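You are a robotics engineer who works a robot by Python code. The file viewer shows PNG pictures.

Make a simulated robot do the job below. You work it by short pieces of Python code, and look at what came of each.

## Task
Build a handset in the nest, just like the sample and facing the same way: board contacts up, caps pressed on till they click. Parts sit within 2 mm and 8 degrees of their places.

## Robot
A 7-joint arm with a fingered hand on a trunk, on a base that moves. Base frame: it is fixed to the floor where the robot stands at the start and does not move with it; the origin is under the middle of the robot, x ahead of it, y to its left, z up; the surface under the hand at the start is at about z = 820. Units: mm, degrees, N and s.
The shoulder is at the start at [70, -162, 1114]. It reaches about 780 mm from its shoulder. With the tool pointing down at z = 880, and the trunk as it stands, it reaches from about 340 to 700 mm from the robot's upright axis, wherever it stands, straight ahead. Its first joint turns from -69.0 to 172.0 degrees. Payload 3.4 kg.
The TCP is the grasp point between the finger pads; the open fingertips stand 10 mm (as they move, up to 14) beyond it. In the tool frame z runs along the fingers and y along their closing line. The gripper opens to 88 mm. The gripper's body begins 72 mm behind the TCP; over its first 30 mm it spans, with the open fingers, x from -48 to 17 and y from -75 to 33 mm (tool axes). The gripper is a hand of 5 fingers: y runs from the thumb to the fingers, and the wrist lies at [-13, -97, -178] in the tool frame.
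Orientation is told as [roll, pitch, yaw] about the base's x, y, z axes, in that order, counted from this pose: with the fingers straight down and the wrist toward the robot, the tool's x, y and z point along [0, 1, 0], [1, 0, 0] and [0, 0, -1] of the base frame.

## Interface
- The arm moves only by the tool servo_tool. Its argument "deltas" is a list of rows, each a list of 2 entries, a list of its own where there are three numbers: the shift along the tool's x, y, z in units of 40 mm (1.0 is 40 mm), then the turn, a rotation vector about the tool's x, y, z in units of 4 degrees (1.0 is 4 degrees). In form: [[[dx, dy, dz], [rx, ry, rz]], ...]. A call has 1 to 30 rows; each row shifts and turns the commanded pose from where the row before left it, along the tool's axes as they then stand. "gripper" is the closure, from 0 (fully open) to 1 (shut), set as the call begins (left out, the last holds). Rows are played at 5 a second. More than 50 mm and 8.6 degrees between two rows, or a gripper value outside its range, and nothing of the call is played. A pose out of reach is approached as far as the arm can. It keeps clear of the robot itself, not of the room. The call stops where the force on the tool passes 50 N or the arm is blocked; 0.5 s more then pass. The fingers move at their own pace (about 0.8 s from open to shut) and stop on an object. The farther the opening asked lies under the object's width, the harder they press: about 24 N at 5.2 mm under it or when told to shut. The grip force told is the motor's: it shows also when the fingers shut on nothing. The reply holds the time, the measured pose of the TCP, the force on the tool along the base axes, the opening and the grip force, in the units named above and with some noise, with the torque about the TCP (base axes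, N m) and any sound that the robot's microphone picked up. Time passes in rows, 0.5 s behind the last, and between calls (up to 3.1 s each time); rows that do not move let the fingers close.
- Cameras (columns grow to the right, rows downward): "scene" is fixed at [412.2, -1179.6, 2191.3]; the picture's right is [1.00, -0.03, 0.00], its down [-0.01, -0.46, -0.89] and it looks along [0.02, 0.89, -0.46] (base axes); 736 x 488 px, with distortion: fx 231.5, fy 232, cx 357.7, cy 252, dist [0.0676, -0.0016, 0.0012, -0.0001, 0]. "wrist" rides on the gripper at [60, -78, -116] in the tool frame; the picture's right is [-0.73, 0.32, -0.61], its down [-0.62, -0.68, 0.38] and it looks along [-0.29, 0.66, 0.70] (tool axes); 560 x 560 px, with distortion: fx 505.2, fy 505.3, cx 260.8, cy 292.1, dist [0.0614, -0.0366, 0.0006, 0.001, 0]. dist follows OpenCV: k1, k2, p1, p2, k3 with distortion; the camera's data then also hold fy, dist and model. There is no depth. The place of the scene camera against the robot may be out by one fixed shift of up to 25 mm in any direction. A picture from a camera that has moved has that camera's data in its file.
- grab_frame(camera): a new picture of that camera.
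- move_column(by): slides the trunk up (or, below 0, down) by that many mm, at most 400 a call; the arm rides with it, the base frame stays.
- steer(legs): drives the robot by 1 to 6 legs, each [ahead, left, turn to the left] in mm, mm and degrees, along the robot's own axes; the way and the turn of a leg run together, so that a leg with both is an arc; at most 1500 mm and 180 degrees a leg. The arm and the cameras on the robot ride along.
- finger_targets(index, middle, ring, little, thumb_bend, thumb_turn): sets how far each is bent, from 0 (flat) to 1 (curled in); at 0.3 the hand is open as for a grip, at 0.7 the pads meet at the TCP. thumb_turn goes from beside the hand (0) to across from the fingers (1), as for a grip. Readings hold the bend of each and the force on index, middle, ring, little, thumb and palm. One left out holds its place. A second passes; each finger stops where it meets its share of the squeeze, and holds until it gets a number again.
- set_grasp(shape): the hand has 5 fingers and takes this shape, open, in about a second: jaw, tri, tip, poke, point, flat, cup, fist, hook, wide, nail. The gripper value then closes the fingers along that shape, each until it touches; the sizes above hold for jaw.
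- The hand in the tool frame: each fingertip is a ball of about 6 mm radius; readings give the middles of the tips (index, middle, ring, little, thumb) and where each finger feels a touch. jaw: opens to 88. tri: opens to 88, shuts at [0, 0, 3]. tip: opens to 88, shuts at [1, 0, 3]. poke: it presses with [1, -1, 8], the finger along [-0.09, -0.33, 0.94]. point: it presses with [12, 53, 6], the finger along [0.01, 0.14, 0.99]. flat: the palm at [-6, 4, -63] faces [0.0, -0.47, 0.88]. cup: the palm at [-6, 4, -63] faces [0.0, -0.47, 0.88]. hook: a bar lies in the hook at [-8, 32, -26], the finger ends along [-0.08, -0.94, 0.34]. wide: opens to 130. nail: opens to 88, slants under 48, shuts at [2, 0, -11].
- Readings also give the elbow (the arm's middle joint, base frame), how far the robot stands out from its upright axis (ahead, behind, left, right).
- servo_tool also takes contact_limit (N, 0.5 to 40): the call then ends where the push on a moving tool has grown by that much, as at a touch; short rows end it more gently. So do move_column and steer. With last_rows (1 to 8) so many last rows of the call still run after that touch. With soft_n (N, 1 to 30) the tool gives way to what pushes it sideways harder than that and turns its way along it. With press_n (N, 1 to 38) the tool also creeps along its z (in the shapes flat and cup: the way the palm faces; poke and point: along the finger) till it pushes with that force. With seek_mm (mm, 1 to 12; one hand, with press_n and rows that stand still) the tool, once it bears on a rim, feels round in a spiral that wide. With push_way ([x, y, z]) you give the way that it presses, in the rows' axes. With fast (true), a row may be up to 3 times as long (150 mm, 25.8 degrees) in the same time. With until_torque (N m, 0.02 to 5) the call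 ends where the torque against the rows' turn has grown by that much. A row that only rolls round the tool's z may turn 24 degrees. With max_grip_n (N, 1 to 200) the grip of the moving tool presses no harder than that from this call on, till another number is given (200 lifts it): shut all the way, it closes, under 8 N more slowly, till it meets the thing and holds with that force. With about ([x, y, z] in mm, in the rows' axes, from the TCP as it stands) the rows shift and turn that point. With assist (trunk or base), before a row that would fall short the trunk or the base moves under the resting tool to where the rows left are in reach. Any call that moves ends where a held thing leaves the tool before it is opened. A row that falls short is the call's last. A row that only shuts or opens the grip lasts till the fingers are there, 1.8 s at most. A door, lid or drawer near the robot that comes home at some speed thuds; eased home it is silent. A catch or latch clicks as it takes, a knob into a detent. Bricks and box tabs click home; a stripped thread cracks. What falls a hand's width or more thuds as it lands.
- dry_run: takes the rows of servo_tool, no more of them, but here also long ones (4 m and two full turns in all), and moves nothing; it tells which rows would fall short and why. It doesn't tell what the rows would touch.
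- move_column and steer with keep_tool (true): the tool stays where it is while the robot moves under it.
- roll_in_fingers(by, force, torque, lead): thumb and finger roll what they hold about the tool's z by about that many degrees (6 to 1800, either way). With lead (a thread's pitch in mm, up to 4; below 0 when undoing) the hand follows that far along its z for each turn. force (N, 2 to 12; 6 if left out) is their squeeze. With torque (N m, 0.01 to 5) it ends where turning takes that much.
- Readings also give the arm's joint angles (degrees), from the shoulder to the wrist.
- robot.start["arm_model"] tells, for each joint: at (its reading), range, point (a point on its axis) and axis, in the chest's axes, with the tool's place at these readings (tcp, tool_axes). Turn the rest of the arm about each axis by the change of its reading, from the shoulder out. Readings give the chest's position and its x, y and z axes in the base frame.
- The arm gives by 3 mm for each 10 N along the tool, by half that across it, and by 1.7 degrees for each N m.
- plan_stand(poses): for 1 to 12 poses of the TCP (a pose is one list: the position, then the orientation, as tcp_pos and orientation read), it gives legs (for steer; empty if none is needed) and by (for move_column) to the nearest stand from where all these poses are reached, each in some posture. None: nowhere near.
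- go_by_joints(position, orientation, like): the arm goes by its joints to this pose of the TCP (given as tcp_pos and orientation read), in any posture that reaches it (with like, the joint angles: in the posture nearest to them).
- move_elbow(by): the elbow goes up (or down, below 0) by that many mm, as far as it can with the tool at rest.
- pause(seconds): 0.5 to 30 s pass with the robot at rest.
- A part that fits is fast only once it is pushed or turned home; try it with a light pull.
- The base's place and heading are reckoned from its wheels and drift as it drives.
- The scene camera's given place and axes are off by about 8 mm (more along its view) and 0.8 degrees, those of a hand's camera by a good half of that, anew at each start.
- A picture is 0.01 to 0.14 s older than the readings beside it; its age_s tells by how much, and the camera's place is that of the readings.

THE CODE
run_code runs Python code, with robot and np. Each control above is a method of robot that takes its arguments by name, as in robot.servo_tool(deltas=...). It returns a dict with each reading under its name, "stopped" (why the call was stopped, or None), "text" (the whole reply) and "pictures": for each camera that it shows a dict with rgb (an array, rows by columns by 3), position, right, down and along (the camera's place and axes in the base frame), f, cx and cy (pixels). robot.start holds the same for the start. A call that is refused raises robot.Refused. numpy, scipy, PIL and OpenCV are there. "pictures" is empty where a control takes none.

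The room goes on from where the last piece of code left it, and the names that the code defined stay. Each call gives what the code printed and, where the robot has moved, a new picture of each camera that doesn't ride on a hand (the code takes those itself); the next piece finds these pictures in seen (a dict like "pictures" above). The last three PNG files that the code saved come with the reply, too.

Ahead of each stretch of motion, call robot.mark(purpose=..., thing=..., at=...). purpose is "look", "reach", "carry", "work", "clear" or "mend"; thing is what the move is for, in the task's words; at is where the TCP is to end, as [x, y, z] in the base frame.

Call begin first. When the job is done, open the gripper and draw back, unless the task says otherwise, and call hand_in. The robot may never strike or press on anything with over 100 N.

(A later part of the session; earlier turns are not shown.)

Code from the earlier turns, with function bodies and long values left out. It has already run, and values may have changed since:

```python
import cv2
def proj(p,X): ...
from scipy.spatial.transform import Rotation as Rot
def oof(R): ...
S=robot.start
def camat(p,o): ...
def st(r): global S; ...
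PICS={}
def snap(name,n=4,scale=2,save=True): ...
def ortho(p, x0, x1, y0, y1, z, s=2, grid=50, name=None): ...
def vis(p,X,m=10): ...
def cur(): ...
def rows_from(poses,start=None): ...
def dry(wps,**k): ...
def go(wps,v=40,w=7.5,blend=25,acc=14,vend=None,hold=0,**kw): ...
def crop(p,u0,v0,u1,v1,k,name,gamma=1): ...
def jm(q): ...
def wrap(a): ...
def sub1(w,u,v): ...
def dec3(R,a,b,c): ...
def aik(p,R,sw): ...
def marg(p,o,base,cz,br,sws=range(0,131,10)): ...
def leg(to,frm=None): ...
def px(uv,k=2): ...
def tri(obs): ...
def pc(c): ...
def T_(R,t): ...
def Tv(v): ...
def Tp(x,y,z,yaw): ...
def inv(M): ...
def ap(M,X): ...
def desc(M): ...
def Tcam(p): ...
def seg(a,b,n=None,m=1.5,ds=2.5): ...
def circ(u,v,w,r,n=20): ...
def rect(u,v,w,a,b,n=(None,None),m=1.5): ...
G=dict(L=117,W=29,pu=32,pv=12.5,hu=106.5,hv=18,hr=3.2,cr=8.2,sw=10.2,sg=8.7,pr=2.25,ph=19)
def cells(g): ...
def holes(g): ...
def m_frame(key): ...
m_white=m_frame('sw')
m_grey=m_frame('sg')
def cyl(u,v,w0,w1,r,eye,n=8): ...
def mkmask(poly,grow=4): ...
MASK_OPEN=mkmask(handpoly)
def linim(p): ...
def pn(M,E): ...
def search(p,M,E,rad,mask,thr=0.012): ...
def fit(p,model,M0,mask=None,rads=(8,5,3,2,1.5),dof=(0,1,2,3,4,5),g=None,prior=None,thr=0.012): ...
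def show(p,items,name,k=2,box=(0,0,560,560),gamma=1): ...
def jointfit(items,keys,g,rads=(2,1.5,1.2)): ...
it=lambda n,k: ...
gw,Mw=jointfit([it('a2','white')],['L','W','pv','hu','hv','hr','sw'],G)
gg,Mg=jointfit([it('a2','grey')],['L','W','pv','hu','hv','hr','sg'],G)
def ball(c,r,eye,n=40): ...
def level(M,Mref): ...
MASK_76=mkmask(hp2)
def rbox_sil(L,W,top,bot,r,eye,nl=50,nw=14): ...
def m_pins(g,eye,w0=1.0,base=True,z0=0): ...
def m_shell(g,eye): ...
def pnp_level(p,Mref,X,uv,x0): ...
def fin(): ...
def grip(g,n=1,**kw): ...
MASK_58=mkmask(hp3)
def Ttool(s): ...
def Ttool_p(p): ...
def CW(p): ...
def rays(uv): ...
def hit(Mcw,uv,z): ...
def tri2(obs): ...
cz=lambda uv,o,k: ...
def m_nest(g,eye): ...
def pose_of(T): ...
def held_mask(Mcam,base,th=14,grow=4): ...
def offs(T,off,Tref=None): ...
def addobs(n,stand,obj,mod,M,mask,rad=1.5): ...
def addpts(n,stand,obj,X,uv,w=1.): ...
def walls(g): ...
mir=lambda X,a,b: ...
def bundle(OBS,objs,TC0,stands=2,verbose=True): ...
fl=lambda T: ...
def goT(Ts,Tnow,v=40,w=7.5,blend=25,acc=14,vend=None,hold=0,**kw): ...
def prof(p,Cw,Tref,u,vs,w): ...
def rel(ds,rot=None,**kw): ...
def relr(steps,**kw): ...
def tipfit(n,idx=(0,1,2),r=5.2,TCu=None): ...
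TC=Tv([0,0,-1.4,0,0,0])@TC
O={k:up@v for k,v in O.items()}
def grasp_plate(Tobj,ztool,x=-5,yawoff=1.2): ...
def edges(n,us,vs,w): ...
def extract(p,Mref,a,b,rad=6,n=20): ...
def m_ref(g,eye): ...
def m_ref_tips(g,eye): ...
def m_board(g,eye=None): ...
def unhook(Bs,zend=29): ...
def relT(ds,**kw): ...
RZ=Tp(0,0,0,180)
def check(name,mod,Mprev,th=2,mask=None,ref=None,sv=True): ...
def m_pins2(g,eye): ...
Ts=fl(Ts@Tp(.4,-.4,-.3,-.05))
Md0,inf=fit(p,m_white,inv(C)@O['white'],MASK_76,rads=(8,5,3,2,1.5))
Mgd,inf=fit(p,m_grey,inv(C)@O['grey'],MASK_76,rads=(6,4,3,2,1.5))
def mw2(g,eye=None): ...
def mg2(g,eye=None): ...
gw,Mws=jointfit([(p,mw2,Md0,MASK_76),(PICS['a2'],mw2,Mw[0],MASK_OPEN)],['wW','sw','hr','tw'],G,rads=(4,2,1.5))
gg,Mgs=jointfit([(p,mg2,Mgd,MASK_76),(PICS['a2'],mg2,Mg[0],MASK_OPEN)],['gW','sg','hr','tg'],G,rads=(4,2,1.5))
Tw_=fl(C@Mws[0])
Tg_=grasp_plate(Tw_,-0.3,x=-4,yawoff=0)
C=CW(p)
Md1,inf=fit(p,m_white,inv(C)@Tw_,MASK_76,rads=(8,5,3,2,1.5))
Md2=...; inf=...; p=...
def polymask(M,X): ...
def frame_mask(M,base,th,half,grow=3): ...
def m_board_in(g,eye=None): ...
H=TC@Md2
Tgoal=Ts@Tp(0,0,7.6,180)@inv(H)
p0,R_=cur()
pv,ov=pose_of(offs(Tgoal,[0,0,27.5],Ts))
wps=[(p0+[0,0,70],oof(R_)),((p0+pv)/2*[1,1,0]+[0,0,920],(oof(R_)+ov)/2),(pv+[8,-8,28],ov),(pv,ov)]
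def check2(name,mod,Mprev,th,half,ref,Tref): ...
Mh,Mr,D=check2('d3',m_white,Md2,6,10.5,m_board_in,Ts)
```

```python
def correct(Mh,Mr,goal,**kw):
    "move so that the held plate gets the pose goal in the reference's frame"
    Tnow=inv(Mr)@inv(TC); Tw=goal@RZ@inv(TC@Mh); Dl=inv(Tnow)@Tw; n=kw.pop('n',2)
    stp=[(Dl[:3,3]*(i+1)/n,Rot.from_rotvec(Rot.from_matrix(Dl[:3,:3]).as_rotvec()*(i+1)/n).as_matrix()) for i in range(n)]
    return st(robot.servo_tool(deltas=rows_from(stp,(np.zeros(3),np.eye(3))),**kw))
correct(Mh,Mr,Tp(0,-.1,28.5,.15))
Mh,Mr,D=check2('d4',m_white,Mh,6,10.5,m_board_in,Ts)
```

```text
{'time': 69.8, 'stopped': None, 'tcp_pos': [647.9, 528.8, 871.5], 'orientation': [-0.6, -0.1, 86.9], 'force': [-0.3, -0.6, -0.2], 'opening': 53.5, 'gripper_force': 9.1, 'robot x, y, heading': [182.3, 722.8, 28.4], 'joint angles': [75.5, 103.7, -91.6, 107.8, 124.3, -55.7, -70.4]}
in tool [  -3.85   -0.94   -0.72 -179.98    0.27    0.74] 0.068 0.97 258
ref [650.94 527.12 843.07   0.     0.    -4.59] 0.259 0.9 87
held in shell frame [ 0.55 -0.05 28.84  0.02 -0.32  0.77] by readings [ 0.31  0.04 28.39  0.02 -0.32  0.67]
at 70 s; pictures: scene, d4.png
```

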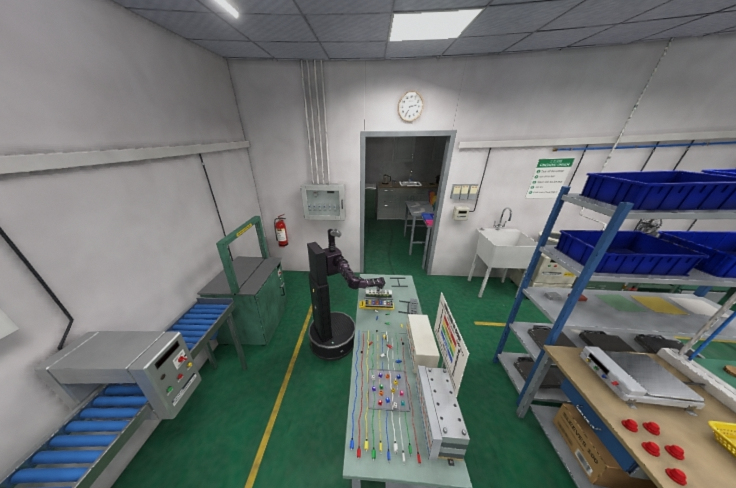

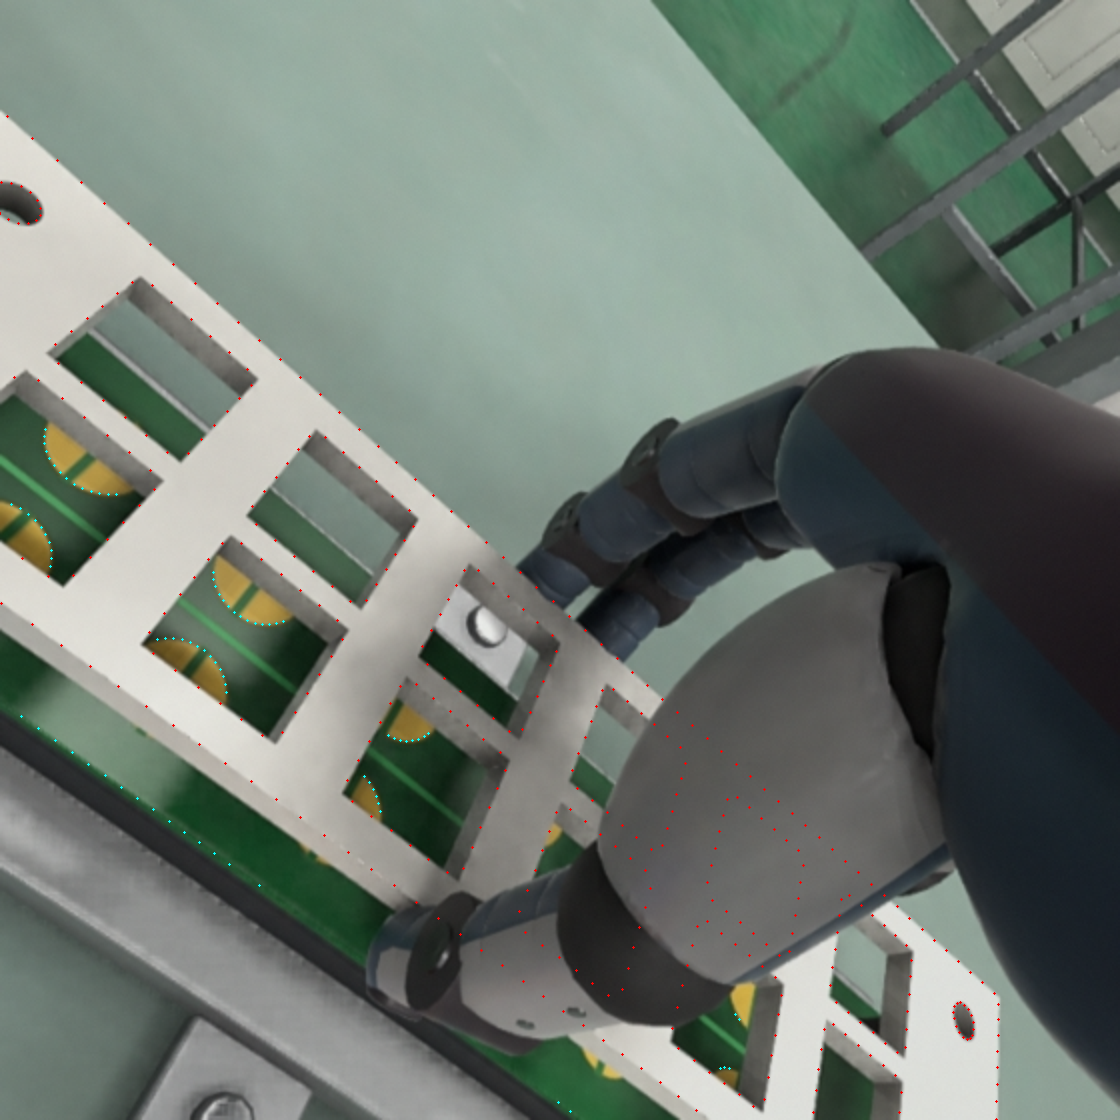

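```python
def lower_to(Mh,Mr,goal,steps,**kw):
    Tnow=inv(Mr)@inv(TC); Tw=goal@RZ@inv(TC@Mh); Ps=[inv(Tnow)@Tp(0,0,-d,0)@Tw for d in np.r_[0,np.cumsum(steps)]]
    return st(robot.servo_tool(deltas=rows_from([(T[:3,3],T[:3,:3]) for T in Ps],(np.zeros(3),np.eye(3))),**kw))
lower_to(Mh,Mr,Tp(0,0,27,.2),[1.5,2,2,2.5,2.5],contact_limit=4); fin()
Mh,Mr,D=check2('d5',m_white,Mh,6,10.5,m_board_in,Ts)
```

```text
{'time': 71.3, 'stopped': None, 'tcp_pos': [647.5, 528.0, 859.4], 'orientation': [0.0, 0.0, 86.3], 'force': [-0.7, 1.1, 0.1], 'opening': 53.5, 'gripper_force': 9.3, 'robot x, y, heading': [182.3, 722.8, 28.4], 'joint angles': [74.7, 103.0, -93.3, 107.1, 124.8, -53.7, -71.3]}
tips [[7.4, 32.4, 4.4], [-7.2, 31.1, 3.0], [-21.0, -3.8, -55.2], [-32.0, -5.5, -59.5], [0.4, -33.3, 2.9]] ff [3.9, 4.8, 0.0, 0.0, 8.8, 0.1] tq [-0.02, 0.01, -0.05]
in tool [  -3.55   -0.93   -0.68 -179.95    0.83    0.76] 0.067 0.98 260
ref [651.74 526.52 843.08   0.     0.    -4.46] 0.218 0.86 123
held in shell frame [-0.1   0.14 16.59 -0.02  0.81 -0.02] by readings [ 0.5  -0.31 16.15 -0.02  0.81  0.02]
at 71 s; pictures: scene, d5.png
```

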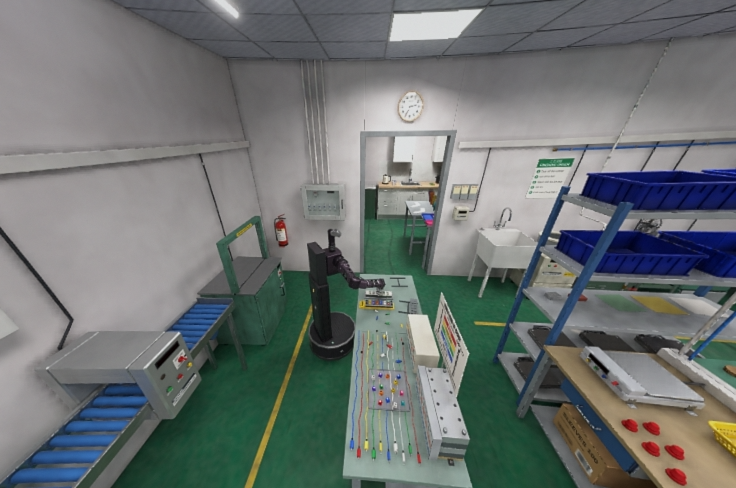

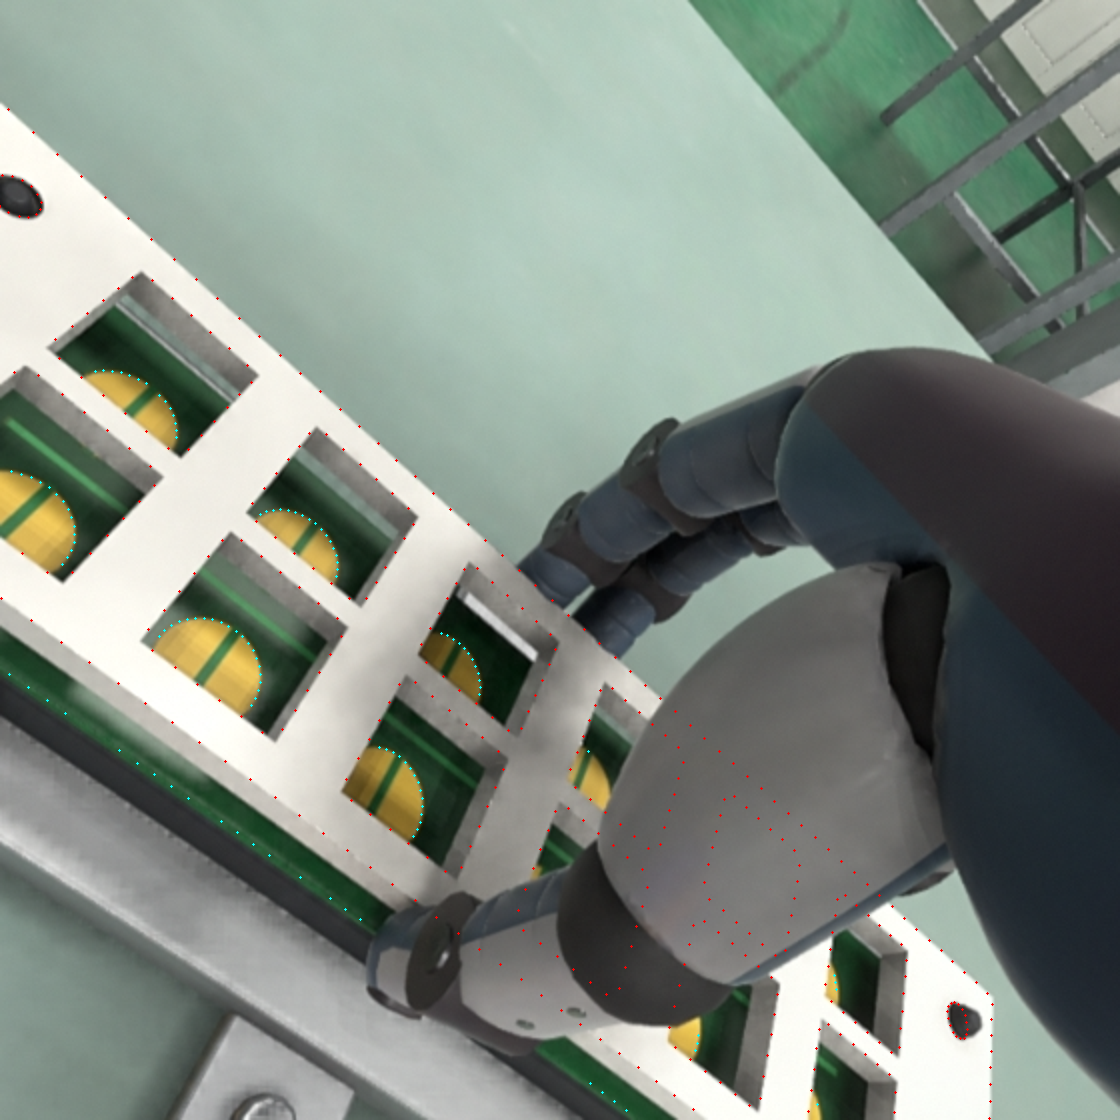

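```python
rel([[0,0,-2.5]]*2+[[0,0,-1.5]]*3,contact_limit=4); fin()
robot.mark(purpose='clear',thing='white frame',at=S['tcp_pos'])
grip(0.17)
p=snap('d6',n=1,save=False); C=CW(p)
Mw6,inf=fit(p,m_white,inv(C)@Ts@Tp(0,0,7.6,180),MASK_76,rads=(8,5,3,2,1.5)); print(inf['mad'],inf['inl']); print(desc(inv(Ts)@C@Mw6@RZ))
def m_pins3(g,eye): 
    E=m_pins(g,eye,w0=9.5,base=False); return E[E[:,1]>0]
Mp,inf=fit(p,m_pins3,Mw6@RZ@Tp(0,0,-7.6,0),MASK_76,dof=(0,1,2,5),rads=(4,3,2),prior=[2,2,2,1,1,.3]); print('pins',desc(C@Mp),inf['mad'],inf['n'],'frame on pins',desc(inv(Mp)@Mw6@RZ))
show(p,[(Mw6,m_white),(Mp,m_pins3)],'d6')
```

```text
{'time': 72.9, 'stopped': None, 'tcp_pos': [646.6, 528.3, 851.4], 'orientation': [-0.1, -0.1, 86.3], 'force': [0.3, 1.5, 2.1], 'opening': 47.4, 'gripper_force': 8.9, 'robot x, y, heading': [182.4, 722.8, 28.4], 'joint angles': [74.1, 102.6, -94.6, 106.9, 125.1, -52.1, -72.5]}
tips [[6.6, 29.5, 3.6], [-7.3, 29.0, 3.2], [-20.7, -3.1, -54.8], [-32.0, -5.5, -59.5], [-0.8, -30.0, 2.7]] ff [4.1, 5.4, 0.0, 0.0, 7.2, 0.1] tq [0.06, -0.03, -0.03]
{'time': 74.2, 'stopped': None, 'tcp_pos': [647.0, 527.9, 849.0], 'orientation': [0.0, -0.2, 86.3], 'force': [0.0, -0.1, 0.4], 'opening': 72.9, 'gripper_force': 0.0, 'robot x, y, heading': [182.3, 722.8, 28.4], 'joint angles': [74.0, 102.6, -94.8, 106.8, 125.2, -52.0, -72.8]}
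tips [[8.1, 41.9, 3.7], [-6.7, 41.9, 3.1], [-20.7, -5.8, -46.7], [-30.4, -7.1, -53.3], [-0.5, -43.2, 3.7]] ff [0.0, 0.0, 0.0, 0.1, 0.0, 0.1] tq [0.01, -0.02, -0.03]
0.064 0.98
[-0.37 -0.18  7.62  0.13 -0.11 -0.02]
pins [652.05 523.67 847.16   0.13  -0.11  -4.48] 0.084 18 frame on pins [-1.5   3.09  3.98 -0.    0.   -0.05]
at 74 s; pictures: scene, d6.png
```

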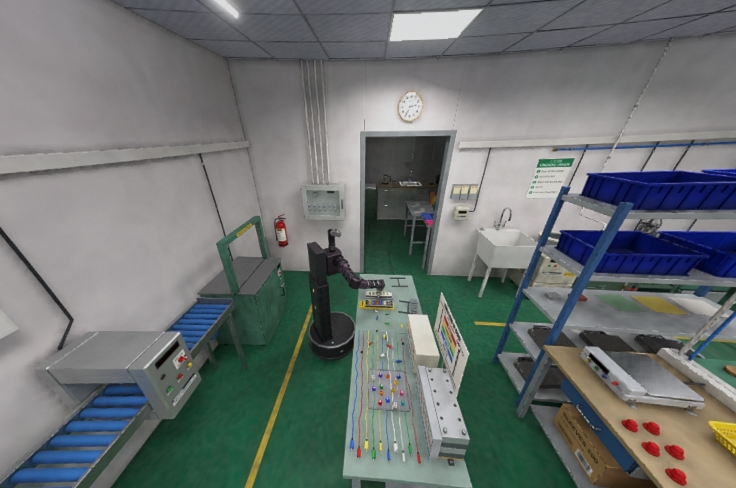

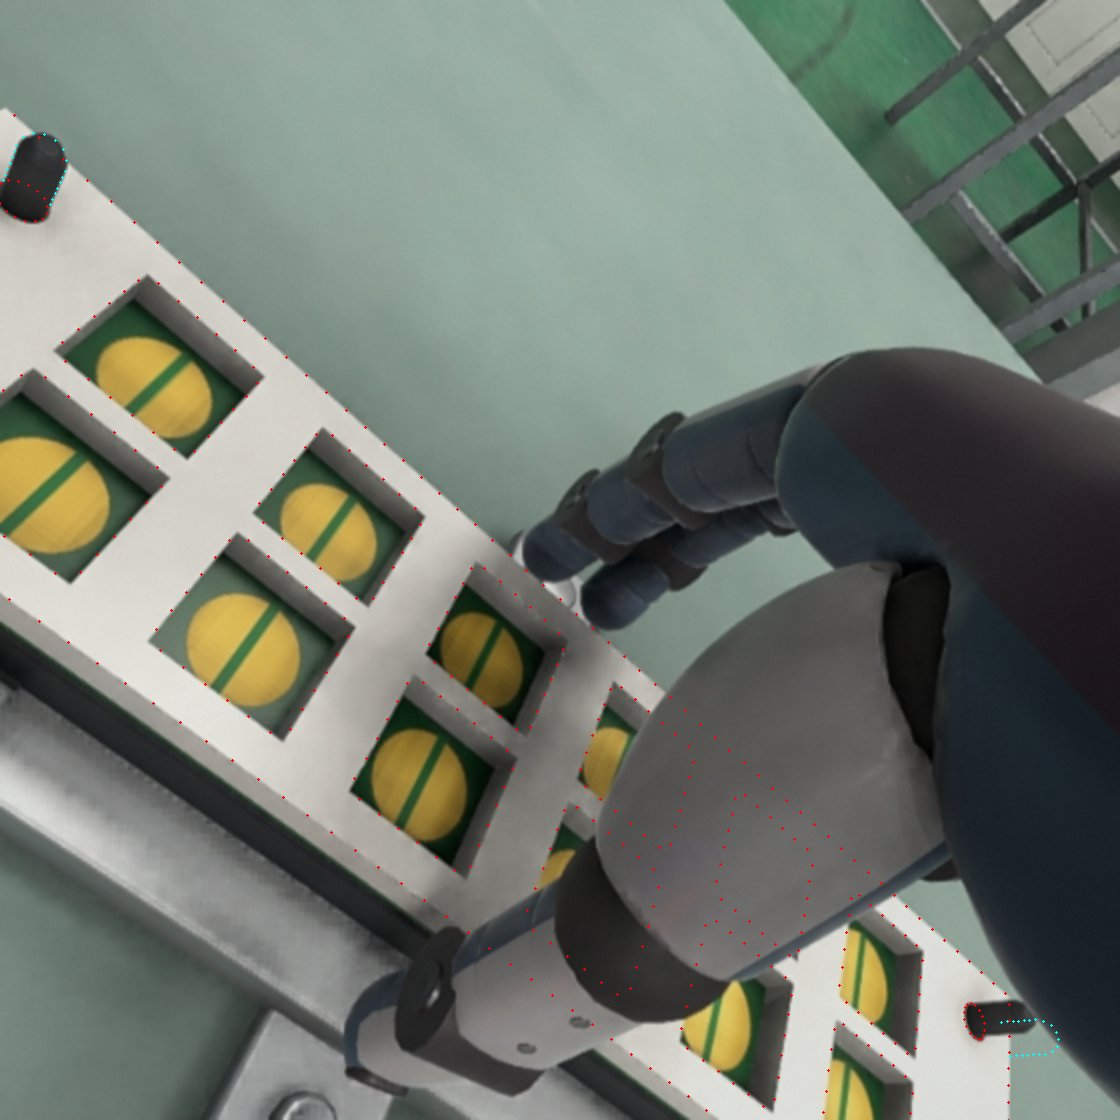

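```python
Tf=fl(C@Mw6@RZ); Tf=fl(Tf@Tp(*(inv(Tf)@Ts@Tp(0,0,7.6,0))[:3,3]*.5,0)); print('frame',desc(Tf))
keys0=np.array([[530,-228],[578,-217],[620,-225],[690,-228],[665,-265],[575,-288],[530,-300],[570,-325],[642,-312],[688,-328],[602,-365],[558,-376],[640,-390],[685,-382]],float)
print(hit(CW(PICS['start']),px([(402,788),(437,866),(338,900),(277,978),(252,1105)]),840).round())
targ=np.c_[keys0,np.full(14,835)]
res=[]
for yaw in range(-30,61,10):
  for z in (960,1000,1040,1080,1120):
    for x in range(380,700,20):
      for y in range(-500,-100,20):
        c=camat([x,y,z],[0,0,yaw]); uv=proj(c,targ)
        if (uv<22).any() or (uv>538).any(): continue
        ok,uv=vis(c,targ,m=22)
        if ok.all(): res.append((int(np.linalg.norm(c['position']-[610,-300,835])),x,y,z,yaw))
res.sort(); print(res[:25])
for base in ([120,-200,28.4],[120,-130,28.4],[120,-280,28.4]):
  for cz in (1200,1280):
    print(base,cz)
    for k in ([530,-228],[690,-228],[600,-300],[558,-376],[640,-390]):
        print('   ',k,''.join((lambda m:'%4d'%m if m>0 else '   .')(marg([k[0],k[1],840],[0,0,y],base,cz,-1)[0]) for y in range(-90,226,15)))
print(' '*15,''.join('%4d'%y for y in range(-90,226,15)))
```

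```text
frame [650.98 526.94 851.13   0.     0.    -4.52]
[[ 680. -270.  840.]
 [ 657. -305.  840.]
 [ 616. -266.  840.]
 [ 573. -257.  840.]
 [ 528. -272.  840.]]
[(331, 460, -260, 960, -30), (345, 580, -480, 960, 60), (350, 560, -420, 1000, 60), (359, 560, -440, 1000, 60), (368, 540, -440, 1000, 60), (370, 560, -460, 1000, 60), (378, 540, -460, 1000, 60), (379, 440, -240, 1000, -30), (381, 560, -480, 1000, 60), (384, 420, -280, 1000, -20), (387, 420, -440, 960, 20), (388, 520, -400, 1040, 50), (390, 420, -240, 1000, -30), (390, 540, -420, 1040, 60), (391, 480, -260, 1040, -10), (391, 500, -220, 1040, -30), (391, 520, -480, 1000, 50), (392, 560, -500, 1000, 60), (395, 520, -420, 1040, 50), (397, 400, -280, 1000, -20), (399, 480, -220, 1040, -30), (399, 540, -440, 1040, 60), (400, 460, -300, 1040, 10), (401, 460, -340, 1040, 20), (402, 400, -440, 960, 20)]
[120, -200, 28.4] 1200
    [530, -228]    2   0   .   .   .   .   .   6   7  10  14  19  24  29  34  29  20  18  13   8   6   6
    [690, -228]    1   1   5   7   8  15  20  32  39  45  50  44  34  27  16   8   .   .   .   .   .   .
    [600, -300]    .   .   0   .   .   6  14  18  21  25  31  37  43  33  23  19  11   9   5   3   1   0
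    [558, -376]    .   .   .   .   0  10  11  14  18  23  29  25  21  25  25  17  10   5   2   2   1   0
    [640, -390]    2   .   0   5  11  20  27  31  35  41  35  38  29  21  13   7   1   0   .   .   .   .
[120, -200, 28.4] 1280
    [530, -228]    6   4   .   .   .   .   2  13  21  24  28  32  37  42  41  32  28  22  16  12  11  10
    [690, -228]    4   7  10  11  13  20  26  38  48  56  56  48  36  25  15   .   .   .   .   .   .   .
    [600, -300]    .   .   3   4   7  11  21  31  34  38  43  49  44  35  27  21  17  11   7   6   5   3
    [558, -376]    .   .   0   1   6  15  25  28  31  36  39  38  40  32  27  24  18  14  11   9   7   6
    [640, -390]    6   8  10  14  19  27  39  43  48  54  47  36  30  21  13   8   4   1   .   .   .   .
[120, -130, 28.4] 1200
    [530, -228]    0   .   .   .   .   .   4   5   8  12  17  22  27  32  30  22  17  15   9   5   3   3
    [690, -228]    0   3   5   5  11  15  26  37  41  46  53  39  30  21  12   4   .   .   .   .   .   .
    [600, -300]    .   .   .   .   5  13  18  21  25  31  35  30  35  26  20  12   7   5   2   1   0   0
    [558, -376]    0   1   7  11  14  15  18  22  27  29  20  17  16  18  20   9   3   1   0   0   .   .
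    [640, -390]    0   3   6  12  26  31  34  38  44  29  28  30  19  11   5   0   .   .   .   .   .   .
[120, -130, 28.4] 1280
    [530, -228]    4   1   .   .   .   1  13  20  22  26  30  35  40  42  39  31  24  17  15  13  12  10
    [690, -228]    5   8  12  12  16  24  33  44  54  59  53  42  30  20   9   .   .   .   .   .   .   .
    [600, -300]    .   2   5   7  12  20  31  34  38  43  49  45  37  27  22  18  13  11   9   5   3   .
    [558, -376]    .   3   4   9  18  28  27  35  27  27  27  26  29  25  21  18  15  13   9   5   3   .
    [640, -390]    9  11  15  20  28  39  47  46  47  38  38  29  18  10   2   .   .   .   .   0   3   4
[120, -280, 28.4] 1200
    [530, -228]    2   1   .   .   .   .   0   2  11  13  16  20  25  31  37  32  25  19  15   9   9   6
    [690, -228]    0   2   3   8   8  12  17  27  34  44  50  48  39  28  19   8   .   .   .   .   .   .
    [600, -300]    .   .   0   1   2   1   9  17  20  24  28  34  40  40  31  22  16  10   7   3   1   0
    [558, -376]    0   .   .   .   .   .   8  10  13  17  22  27  33  38  28  19  18  11   6   5   5   4
    [640, -390]    0   2   2   0   5  12  21  26  30  35  41  47  38  27  21  12   8   2   1   1   0   .
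[120, -280, 28.4] 1280
    [530, -228]    4   1   .   .   .   1   1   7  17  26  29  33  38  44  40  38  28  23  17  11  11   9
    [690, -228]    2   4   9  11  12  18  22  33  42  52  57  50  40  28  11   .   .   .   .   .   .   .
    [600, -300]    .   .   0   5   6   6  13  23  33  36  41  47  53  41  33  26  18  14   9   5   4   3
    [558, -376]    1   .   .   .   0   5  13  24  26  30  35  40  45  40  33  28  20  18  15  12   9   8
    [640, -390]    2   6   8  10  10  17  28  39  42  47  53  46  35  29  22  15   9   4   2   1   .   .
                 -90 -75 -60 -45 -30 -15   0  15  30  45  60  75  90 105 120 135 150 165 180 195 210 225
at 74 s; pictures: none, as the robot has not moved
```

```python
keys0=keys0+[-5,-42]; targ=np.c_[keys0,np.full(14,835)]
for z in (1020,1040,1060):
  for by in (-200,-230,-260,-290):
    for bx in (90,110):
        t=[647+bx-182.3,528+by-722.8,z]; ok,uv=vis(camat(t,[0,0,86.3]),targ,m=18); print(z,bx,by,ok.sum(),end=' | ')
  print()
```

```text
1020 90 -200 9 | 1020 110 -200 10 | 1020 90 -230 10 | 1020 110 -230 12 | 1020 90 -260 10 | 1020 110 -260 12 | 1020 90 -290 11 | 1020 110 -290 12 | 
1040 90 -200 9 | 1040 110 -200 9 | 1040 90 -230 11 | 1040 110 -230 11 | 1040 90 -260 12 | 1040 110 -260 13 | 1040 90 -290 12 | 1040 110 -290 13 | 
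1060 90 -200 10 | 1060 110 -200 9 | 1060 90 -230 11 | 1060 110 -230 11 | 1060 90 -260 12 | 1060 110 -260 13 | 1060 90 -290 13 | 1060 110 -290 13 |
at 74 s; pictures: none, as the robot has not moved
```

```python
robot.mark(purpose='clear',thing='white frame',at=[647,528,1039])
st(robot.move_column(by=190))
robot.mark(purpose='reach',thing='keys in the tray',at=[575,-455,1039])
st(robot.steer(legs=[leg([110,-260,28.4])]))
st(robot.set_grasp(shape='tip')); fin()
p=snap('e0',n=1)
def ortho2(p,C,x0,x1,y0,y1,z,**k):
    q=dict(p); q.update(position=C[:3,3],right=C[:3,0],down=C[:3,1],along=C[:3,2]); return ortho(q,x0,x1,y0,y1,z,**k)
ortho2(p,CW(p),470,750,-490,-200,841,s=4,name='o1');
```

```text
{'time': 77.3, 'stopped': None, 'tcp_pos': [647.3, 527.1, 1039.6], 'orientation': [0.0, -0.2, 86.3], 'force': [0.2, 0.0, -0.2], 'opening': 72.9, 'gripper_force': 0.1, 'robot x, y, heading': [182.3, 722.8, 28.4], 'joint angles': [76.1, 102.7, -96.3, 106.9, 124.5, -52.5, -72.2]}
{'time': 82.6, 'stopped': None, 'tcp_pos': [550.7, -445.7, 1040.5], 'orientation': [-0.1, -0.1, 85.9], 'force': [0.6, 0.9, 0.4], 'opening': 72.9, 'gripper_force': 0.0, 'robot x, y, heading': [88.2, -255.4, 28.0], 'joint angles': [76.1, 102.7, -96.2, 107.1, 124.4, -52.5, -72.0]}
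{'time': 83.5, 'stopped': None, 'tcp_pos': [550.5, -448.7, 1039.9], 'orientation': [0.0, -0.1, 85.9], 'force': [-0.5, -0.1, 0.3], 'opening': 86.2, 'gripper_force': 0.1, 'robot x, y, heading': [88.2, -255.3, 28.0], 'joint angles': [76.2, 102.6, -96.2, 107.0, 124.5, -52.5, -72.1]}
tips [[0.8, 48.5, 2.5], [-8.3, -3.3, -36.0], [-20.7, -5.8, -46.7], [-30.8, -6.3, -52.2], [-0.7, -50.2, 0.6]] ff [0.1, 0.0, 0.0, 0.0, 0.0, 0.0] tq [-0.04, -0.01, 0.01]
at 83 s; pictures: scene, e0.png, o1.png
```

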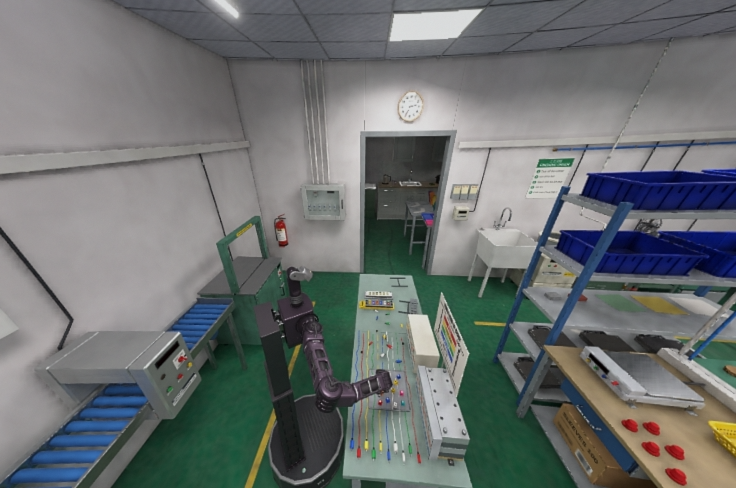

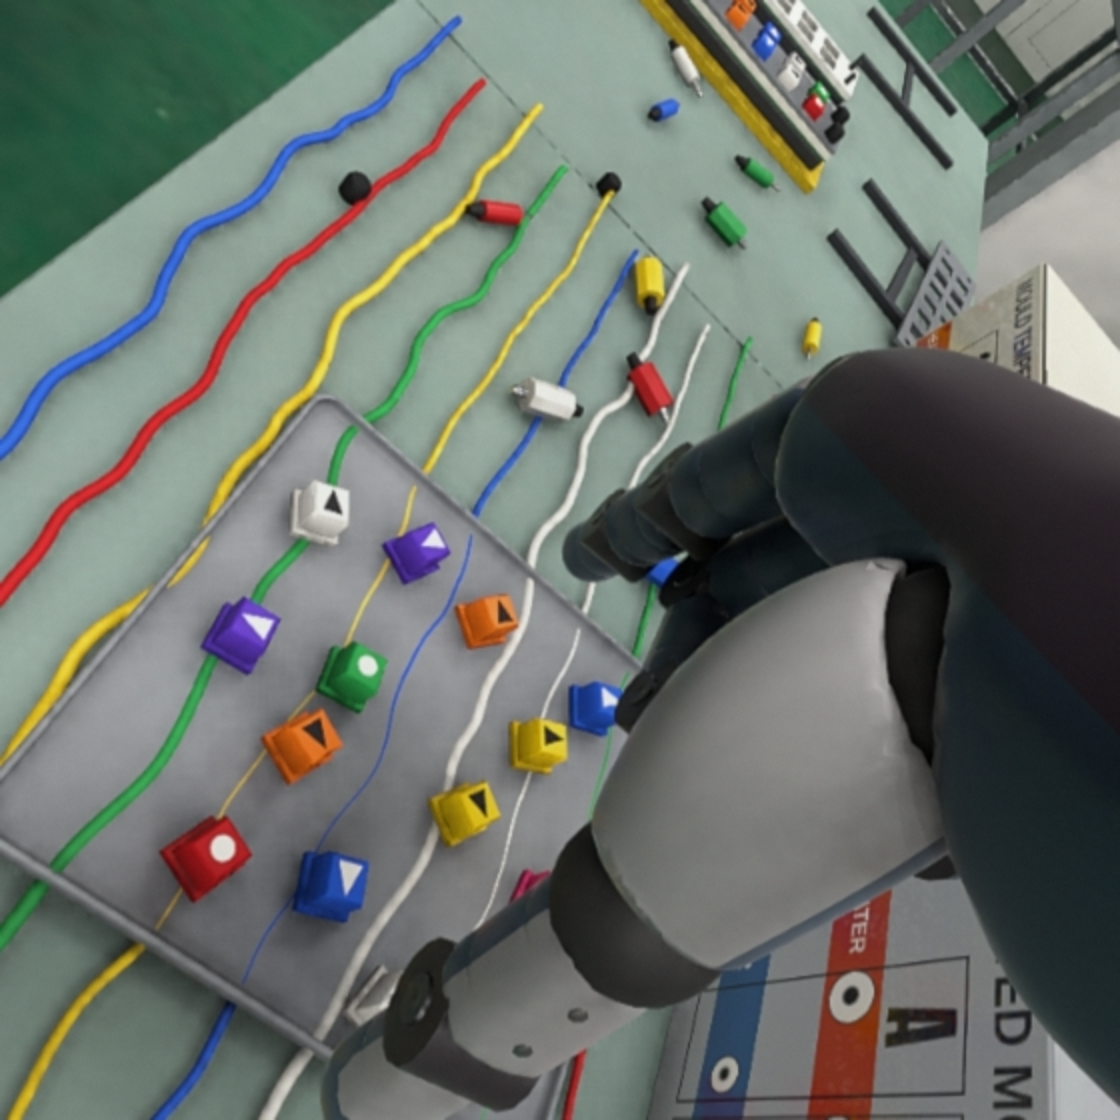

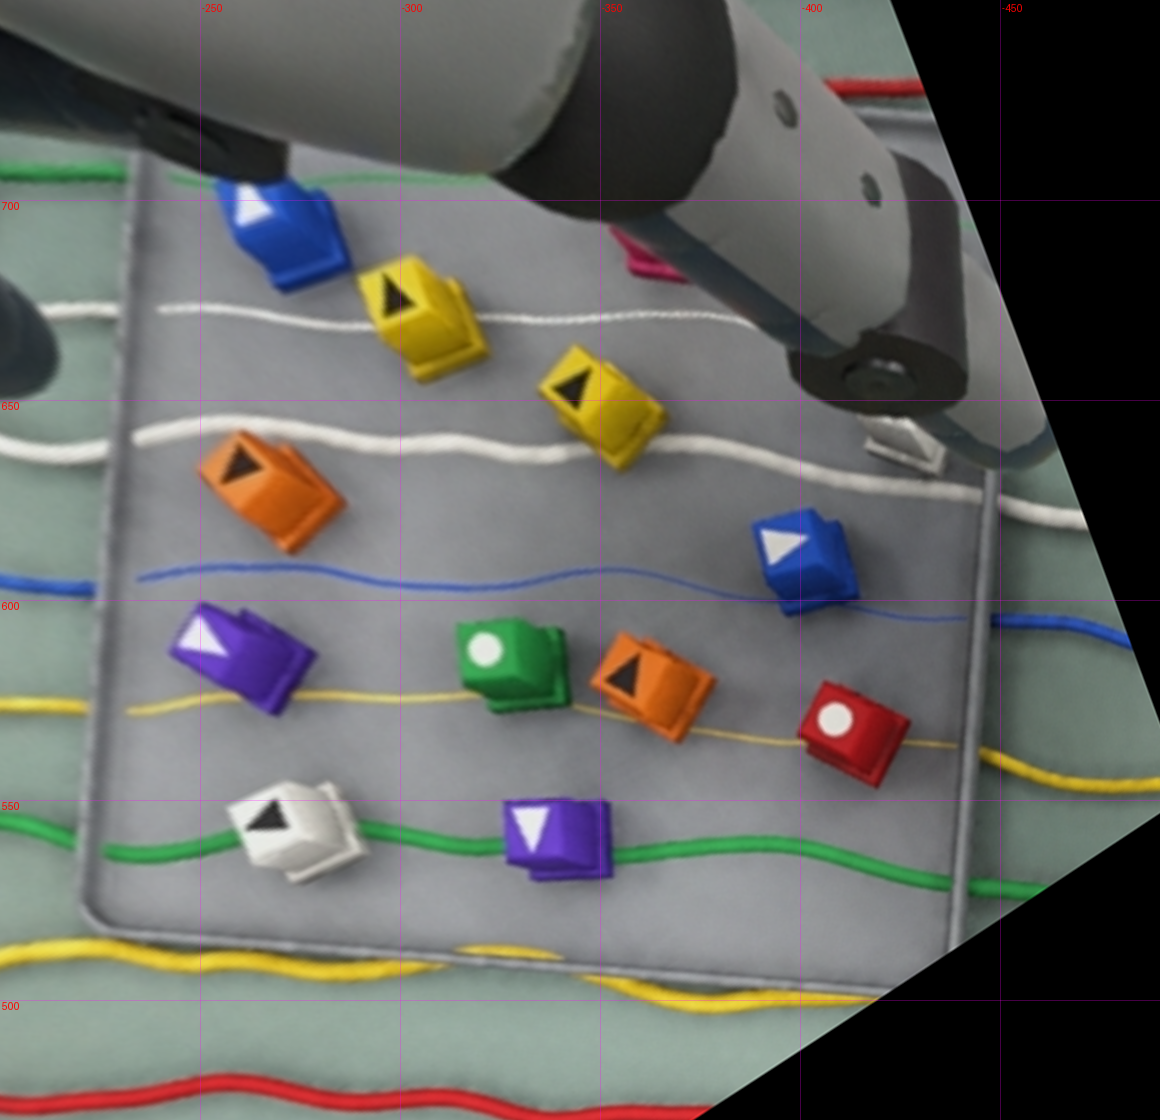

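```python
crop(p,70,340,200,470,9,'c1',.7)
crop(p,310,0,440,100,9,'c2',.8)
```

```text
at 83 s; pictures: c1.png, c2.png
```

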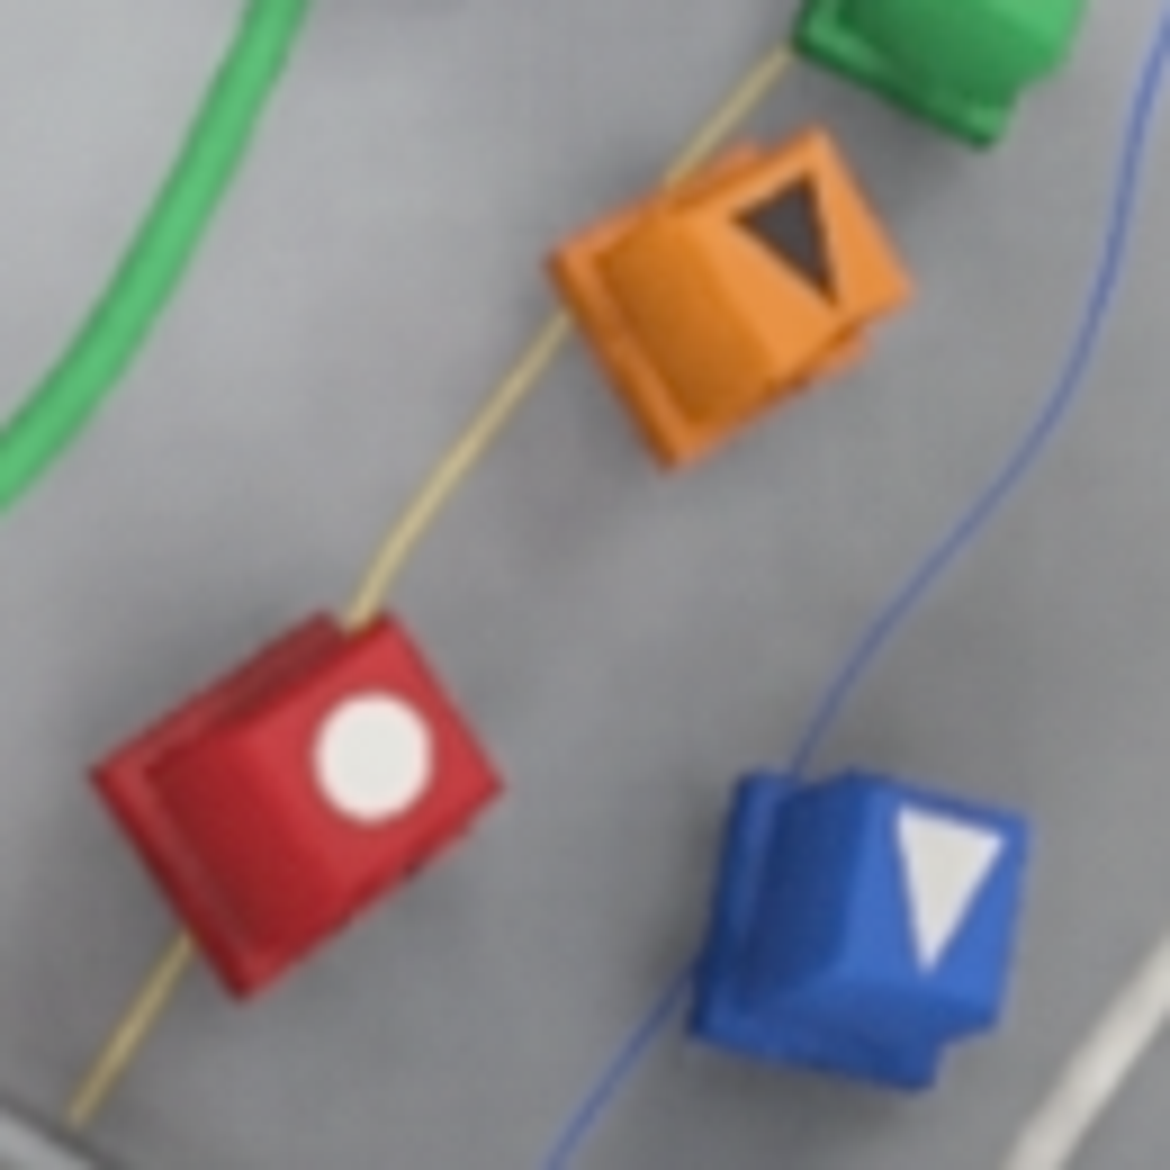

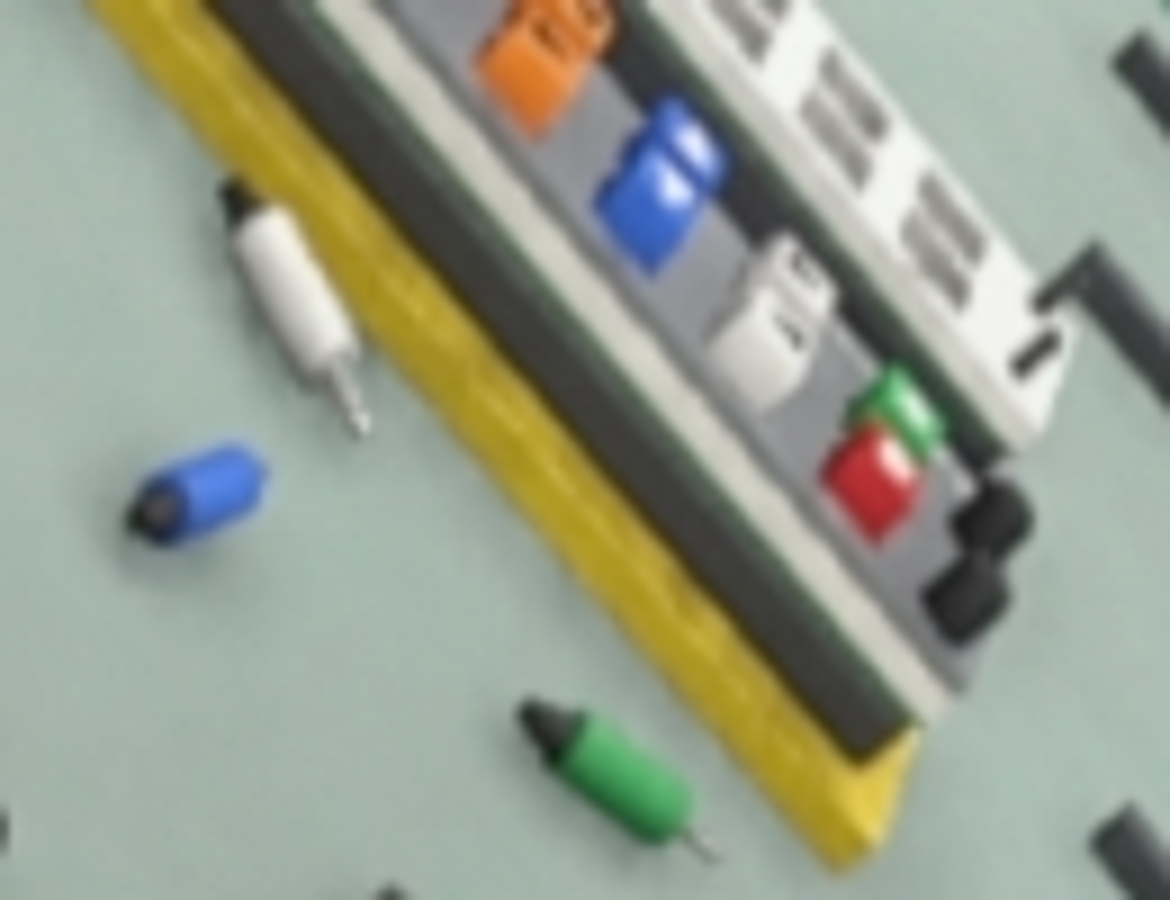

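```python
G.update(kf=10.,kft=3.,kb=8.3,khb=19.,kt=7.3,kh=22.,ka=5.5,kc=-4.5,kw=4.3,kr=4.2,kd=.2,kf0=10.,kz0=0.5)
def ring(h,z): return np.array([[h,h,z],[-h,h,z],[-h,-h,z],[h,-h,z]],float)
def key_solids(g,cut=None):
    if cut is not None: return [np.vstack([ring(g['kb'],cut),ring(g['kb'],g['khb']),ring(g['kt'],g['kh'])])]
    return [np.vstack([ring(g['kf'],0),ring(g['kf'],g['kft'])]),np.vstack([ring(g['kb'],g['kft']),ring(g['kb'],g['khb']),ring(g['kt'],g['kh'])])]
def decal(g,kind):
    z=g['kh']+g['kd']
    if kind=='o': return circ(0,0,z,g['kr'],24)
    V=[[g['ka'],0,z],[g['kc'],g['kw'],z],[g['kc'],-g['kw'],z]]
    return np.vstack([seg(V[i],V[(i+1)%3],8,1.6) for i in range(3)])
_hc={}
def m_key(kind,cut=None,n=9):
    def mod(g,eye):
        kk=(tuple(np.round(eye,4)),cut,n)
        d=np.array([0,0,10.])-eye; d/=np.linalg.norm(d); a=np.cross(d,[0,0,1.]); a/=np.linalg.norm(a); b=np.cross(d,a)
        f2=lambda X:(np.c_[(X-eye)@a,(X-eye)@b]/((X-eye)@d)[:,None]*500).astype(np.float32)
        if kk not in _hc:
            sol=key_solids(g,cut); hs=[cv2.convexHull(f2(V),returnPoints=False).ravel() for V in sol]; lst=[]
            for si,(V,h) in enumerate(zip(sol,hs)):
                for i,j in zip(h,np.roll(h,-1)):
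                    L=np.linalg.norm(V[i]-V[j]); m=max(1,int(round(L*n/18))); ts=(np.arange(m)+.5)/m
                    if L>6: ts=(1.2+ts*(L-2.4))/L
                    for t in ts:
                        X=V[i]+(V[j]-V[i])*t; q=f2(X[None])[0]
                        if all(cv2.pointPolygonTest(f2(sol[o])[hs[o]],(float(q[0]),float(q[1])),True)<-1.5 for o in range(len(sol)) if o!=si): lst.append((si,i,j,t))
            if len(_hc)>3000: _hc.clear()
            _hc[kk]=lst
        sol=key_solids(g,cut)
        E=np.array([np.r_[sol[s][i]+(sol[s][j]-sol[s][i])*t,(sol[s][j]-sol[s][i])/np.linalg.norm(sol[s][j]-sol[s][i])] for s,i,j,t in _hc[kk]])
        return E if kind is None else np.vstack([E,decal(g,kind)])
    return mod
SLOT={'green':(80,12.5,None),'red':(80,-12.5,None),'whiteL':(48,12.5,0),'whiteR':(48,-12.5,180),'blueL':(16,12.5,90),'blueR':(16,-12.5,-90),
 'orangeL':(-16,12.5,180),'orangeR':(-16,-12.5,0),'purpleL':(-48,12.5,-90),'purpleR':(-48,-12.5,90),'yellowL':(-80,12.5,0),'yellowR':(-80,-12.5,180)}
# the sample: origin on its board
def m_sample(g,eye):
    return np.vstack([np.c_[ap(Tp(u,v,0,a or 0),decal(g,'o' if a is None else '^')[:,:3]),decal(g,'o' if a is None else '^')[:,3:]@Tp(0,0,0,a or 0)[:3,:3].T] for u,v,a in SLOT.values()])
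pa=PICS['a2']; Ca=CW(pa)
uvs=px([(304,491),(352,521),(285,552),(337,576),(264,613),(318,638),(242,681),(298,709),(212,756),(277,782),(189,846),(257,860)])
X=np.array([[u,v,22.] for u,v,a in SLOT.values()])
x,f=pnp_level(pa,inv(Ca),X,(uvs+.5)*2-.5,[640,390,842,-4.5]); print(x,np.abs(f).max())
Msa,inf=fit(pa,m_sample,inv(Ca)@Tp(*x),None,rads=(4,3,2,1.5),dof=(0,1,2,5)); print(desc(Ca@Msa),inf['mad'],inf['inl'])
gk,(Msa,)=jointfit([(pa,m_sample,Msa,None)],['ka','kc','kw','kr'],G,rads=(3,2,1.5)); G.update({k:gk[k] for k in ['ka','kc','kw','kr']})
Mco,inf=fit(pa,lambda g,e:rect(0,0,0,118,29,(60,18)),Msa@Tp(0,0,10,0),None,dof=(2,),rads=(5,3,2)); print('cover top below key top',22-(inv(Msa)@Mco)[2,3],inf['mad'])
show(pa,[(Msa,m_sample),(Mco,rect(0,0,0,118,29,(60,18)))]+[(Msa@Tp(u,v,0,0),m_key(None,(inv(Msa)@Mco)[2,3])) for u,v,a in list(SLOT.values())[6:]],'c1',k=5,box=(30,200,210,500))
```

```text
[638.12756037 391.2202006  841.61349908  -5.25041456] 2.351953580079197
[637.81 391.83 843.61  -0.     0.    -4.92] 0.25 0.78
{'ka': np.float64(6.27), 'kc': np.float64(-5.24), 'kw': np.float64(4.5), 'kr': np.float64(3.92)} mad 0.117
[645.32, 387.55, 840.61, -0.0, -0.45, -4.78]
cover top below key top 9.47064059676245 0.367
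at 83 s; pictures: c1.png
```

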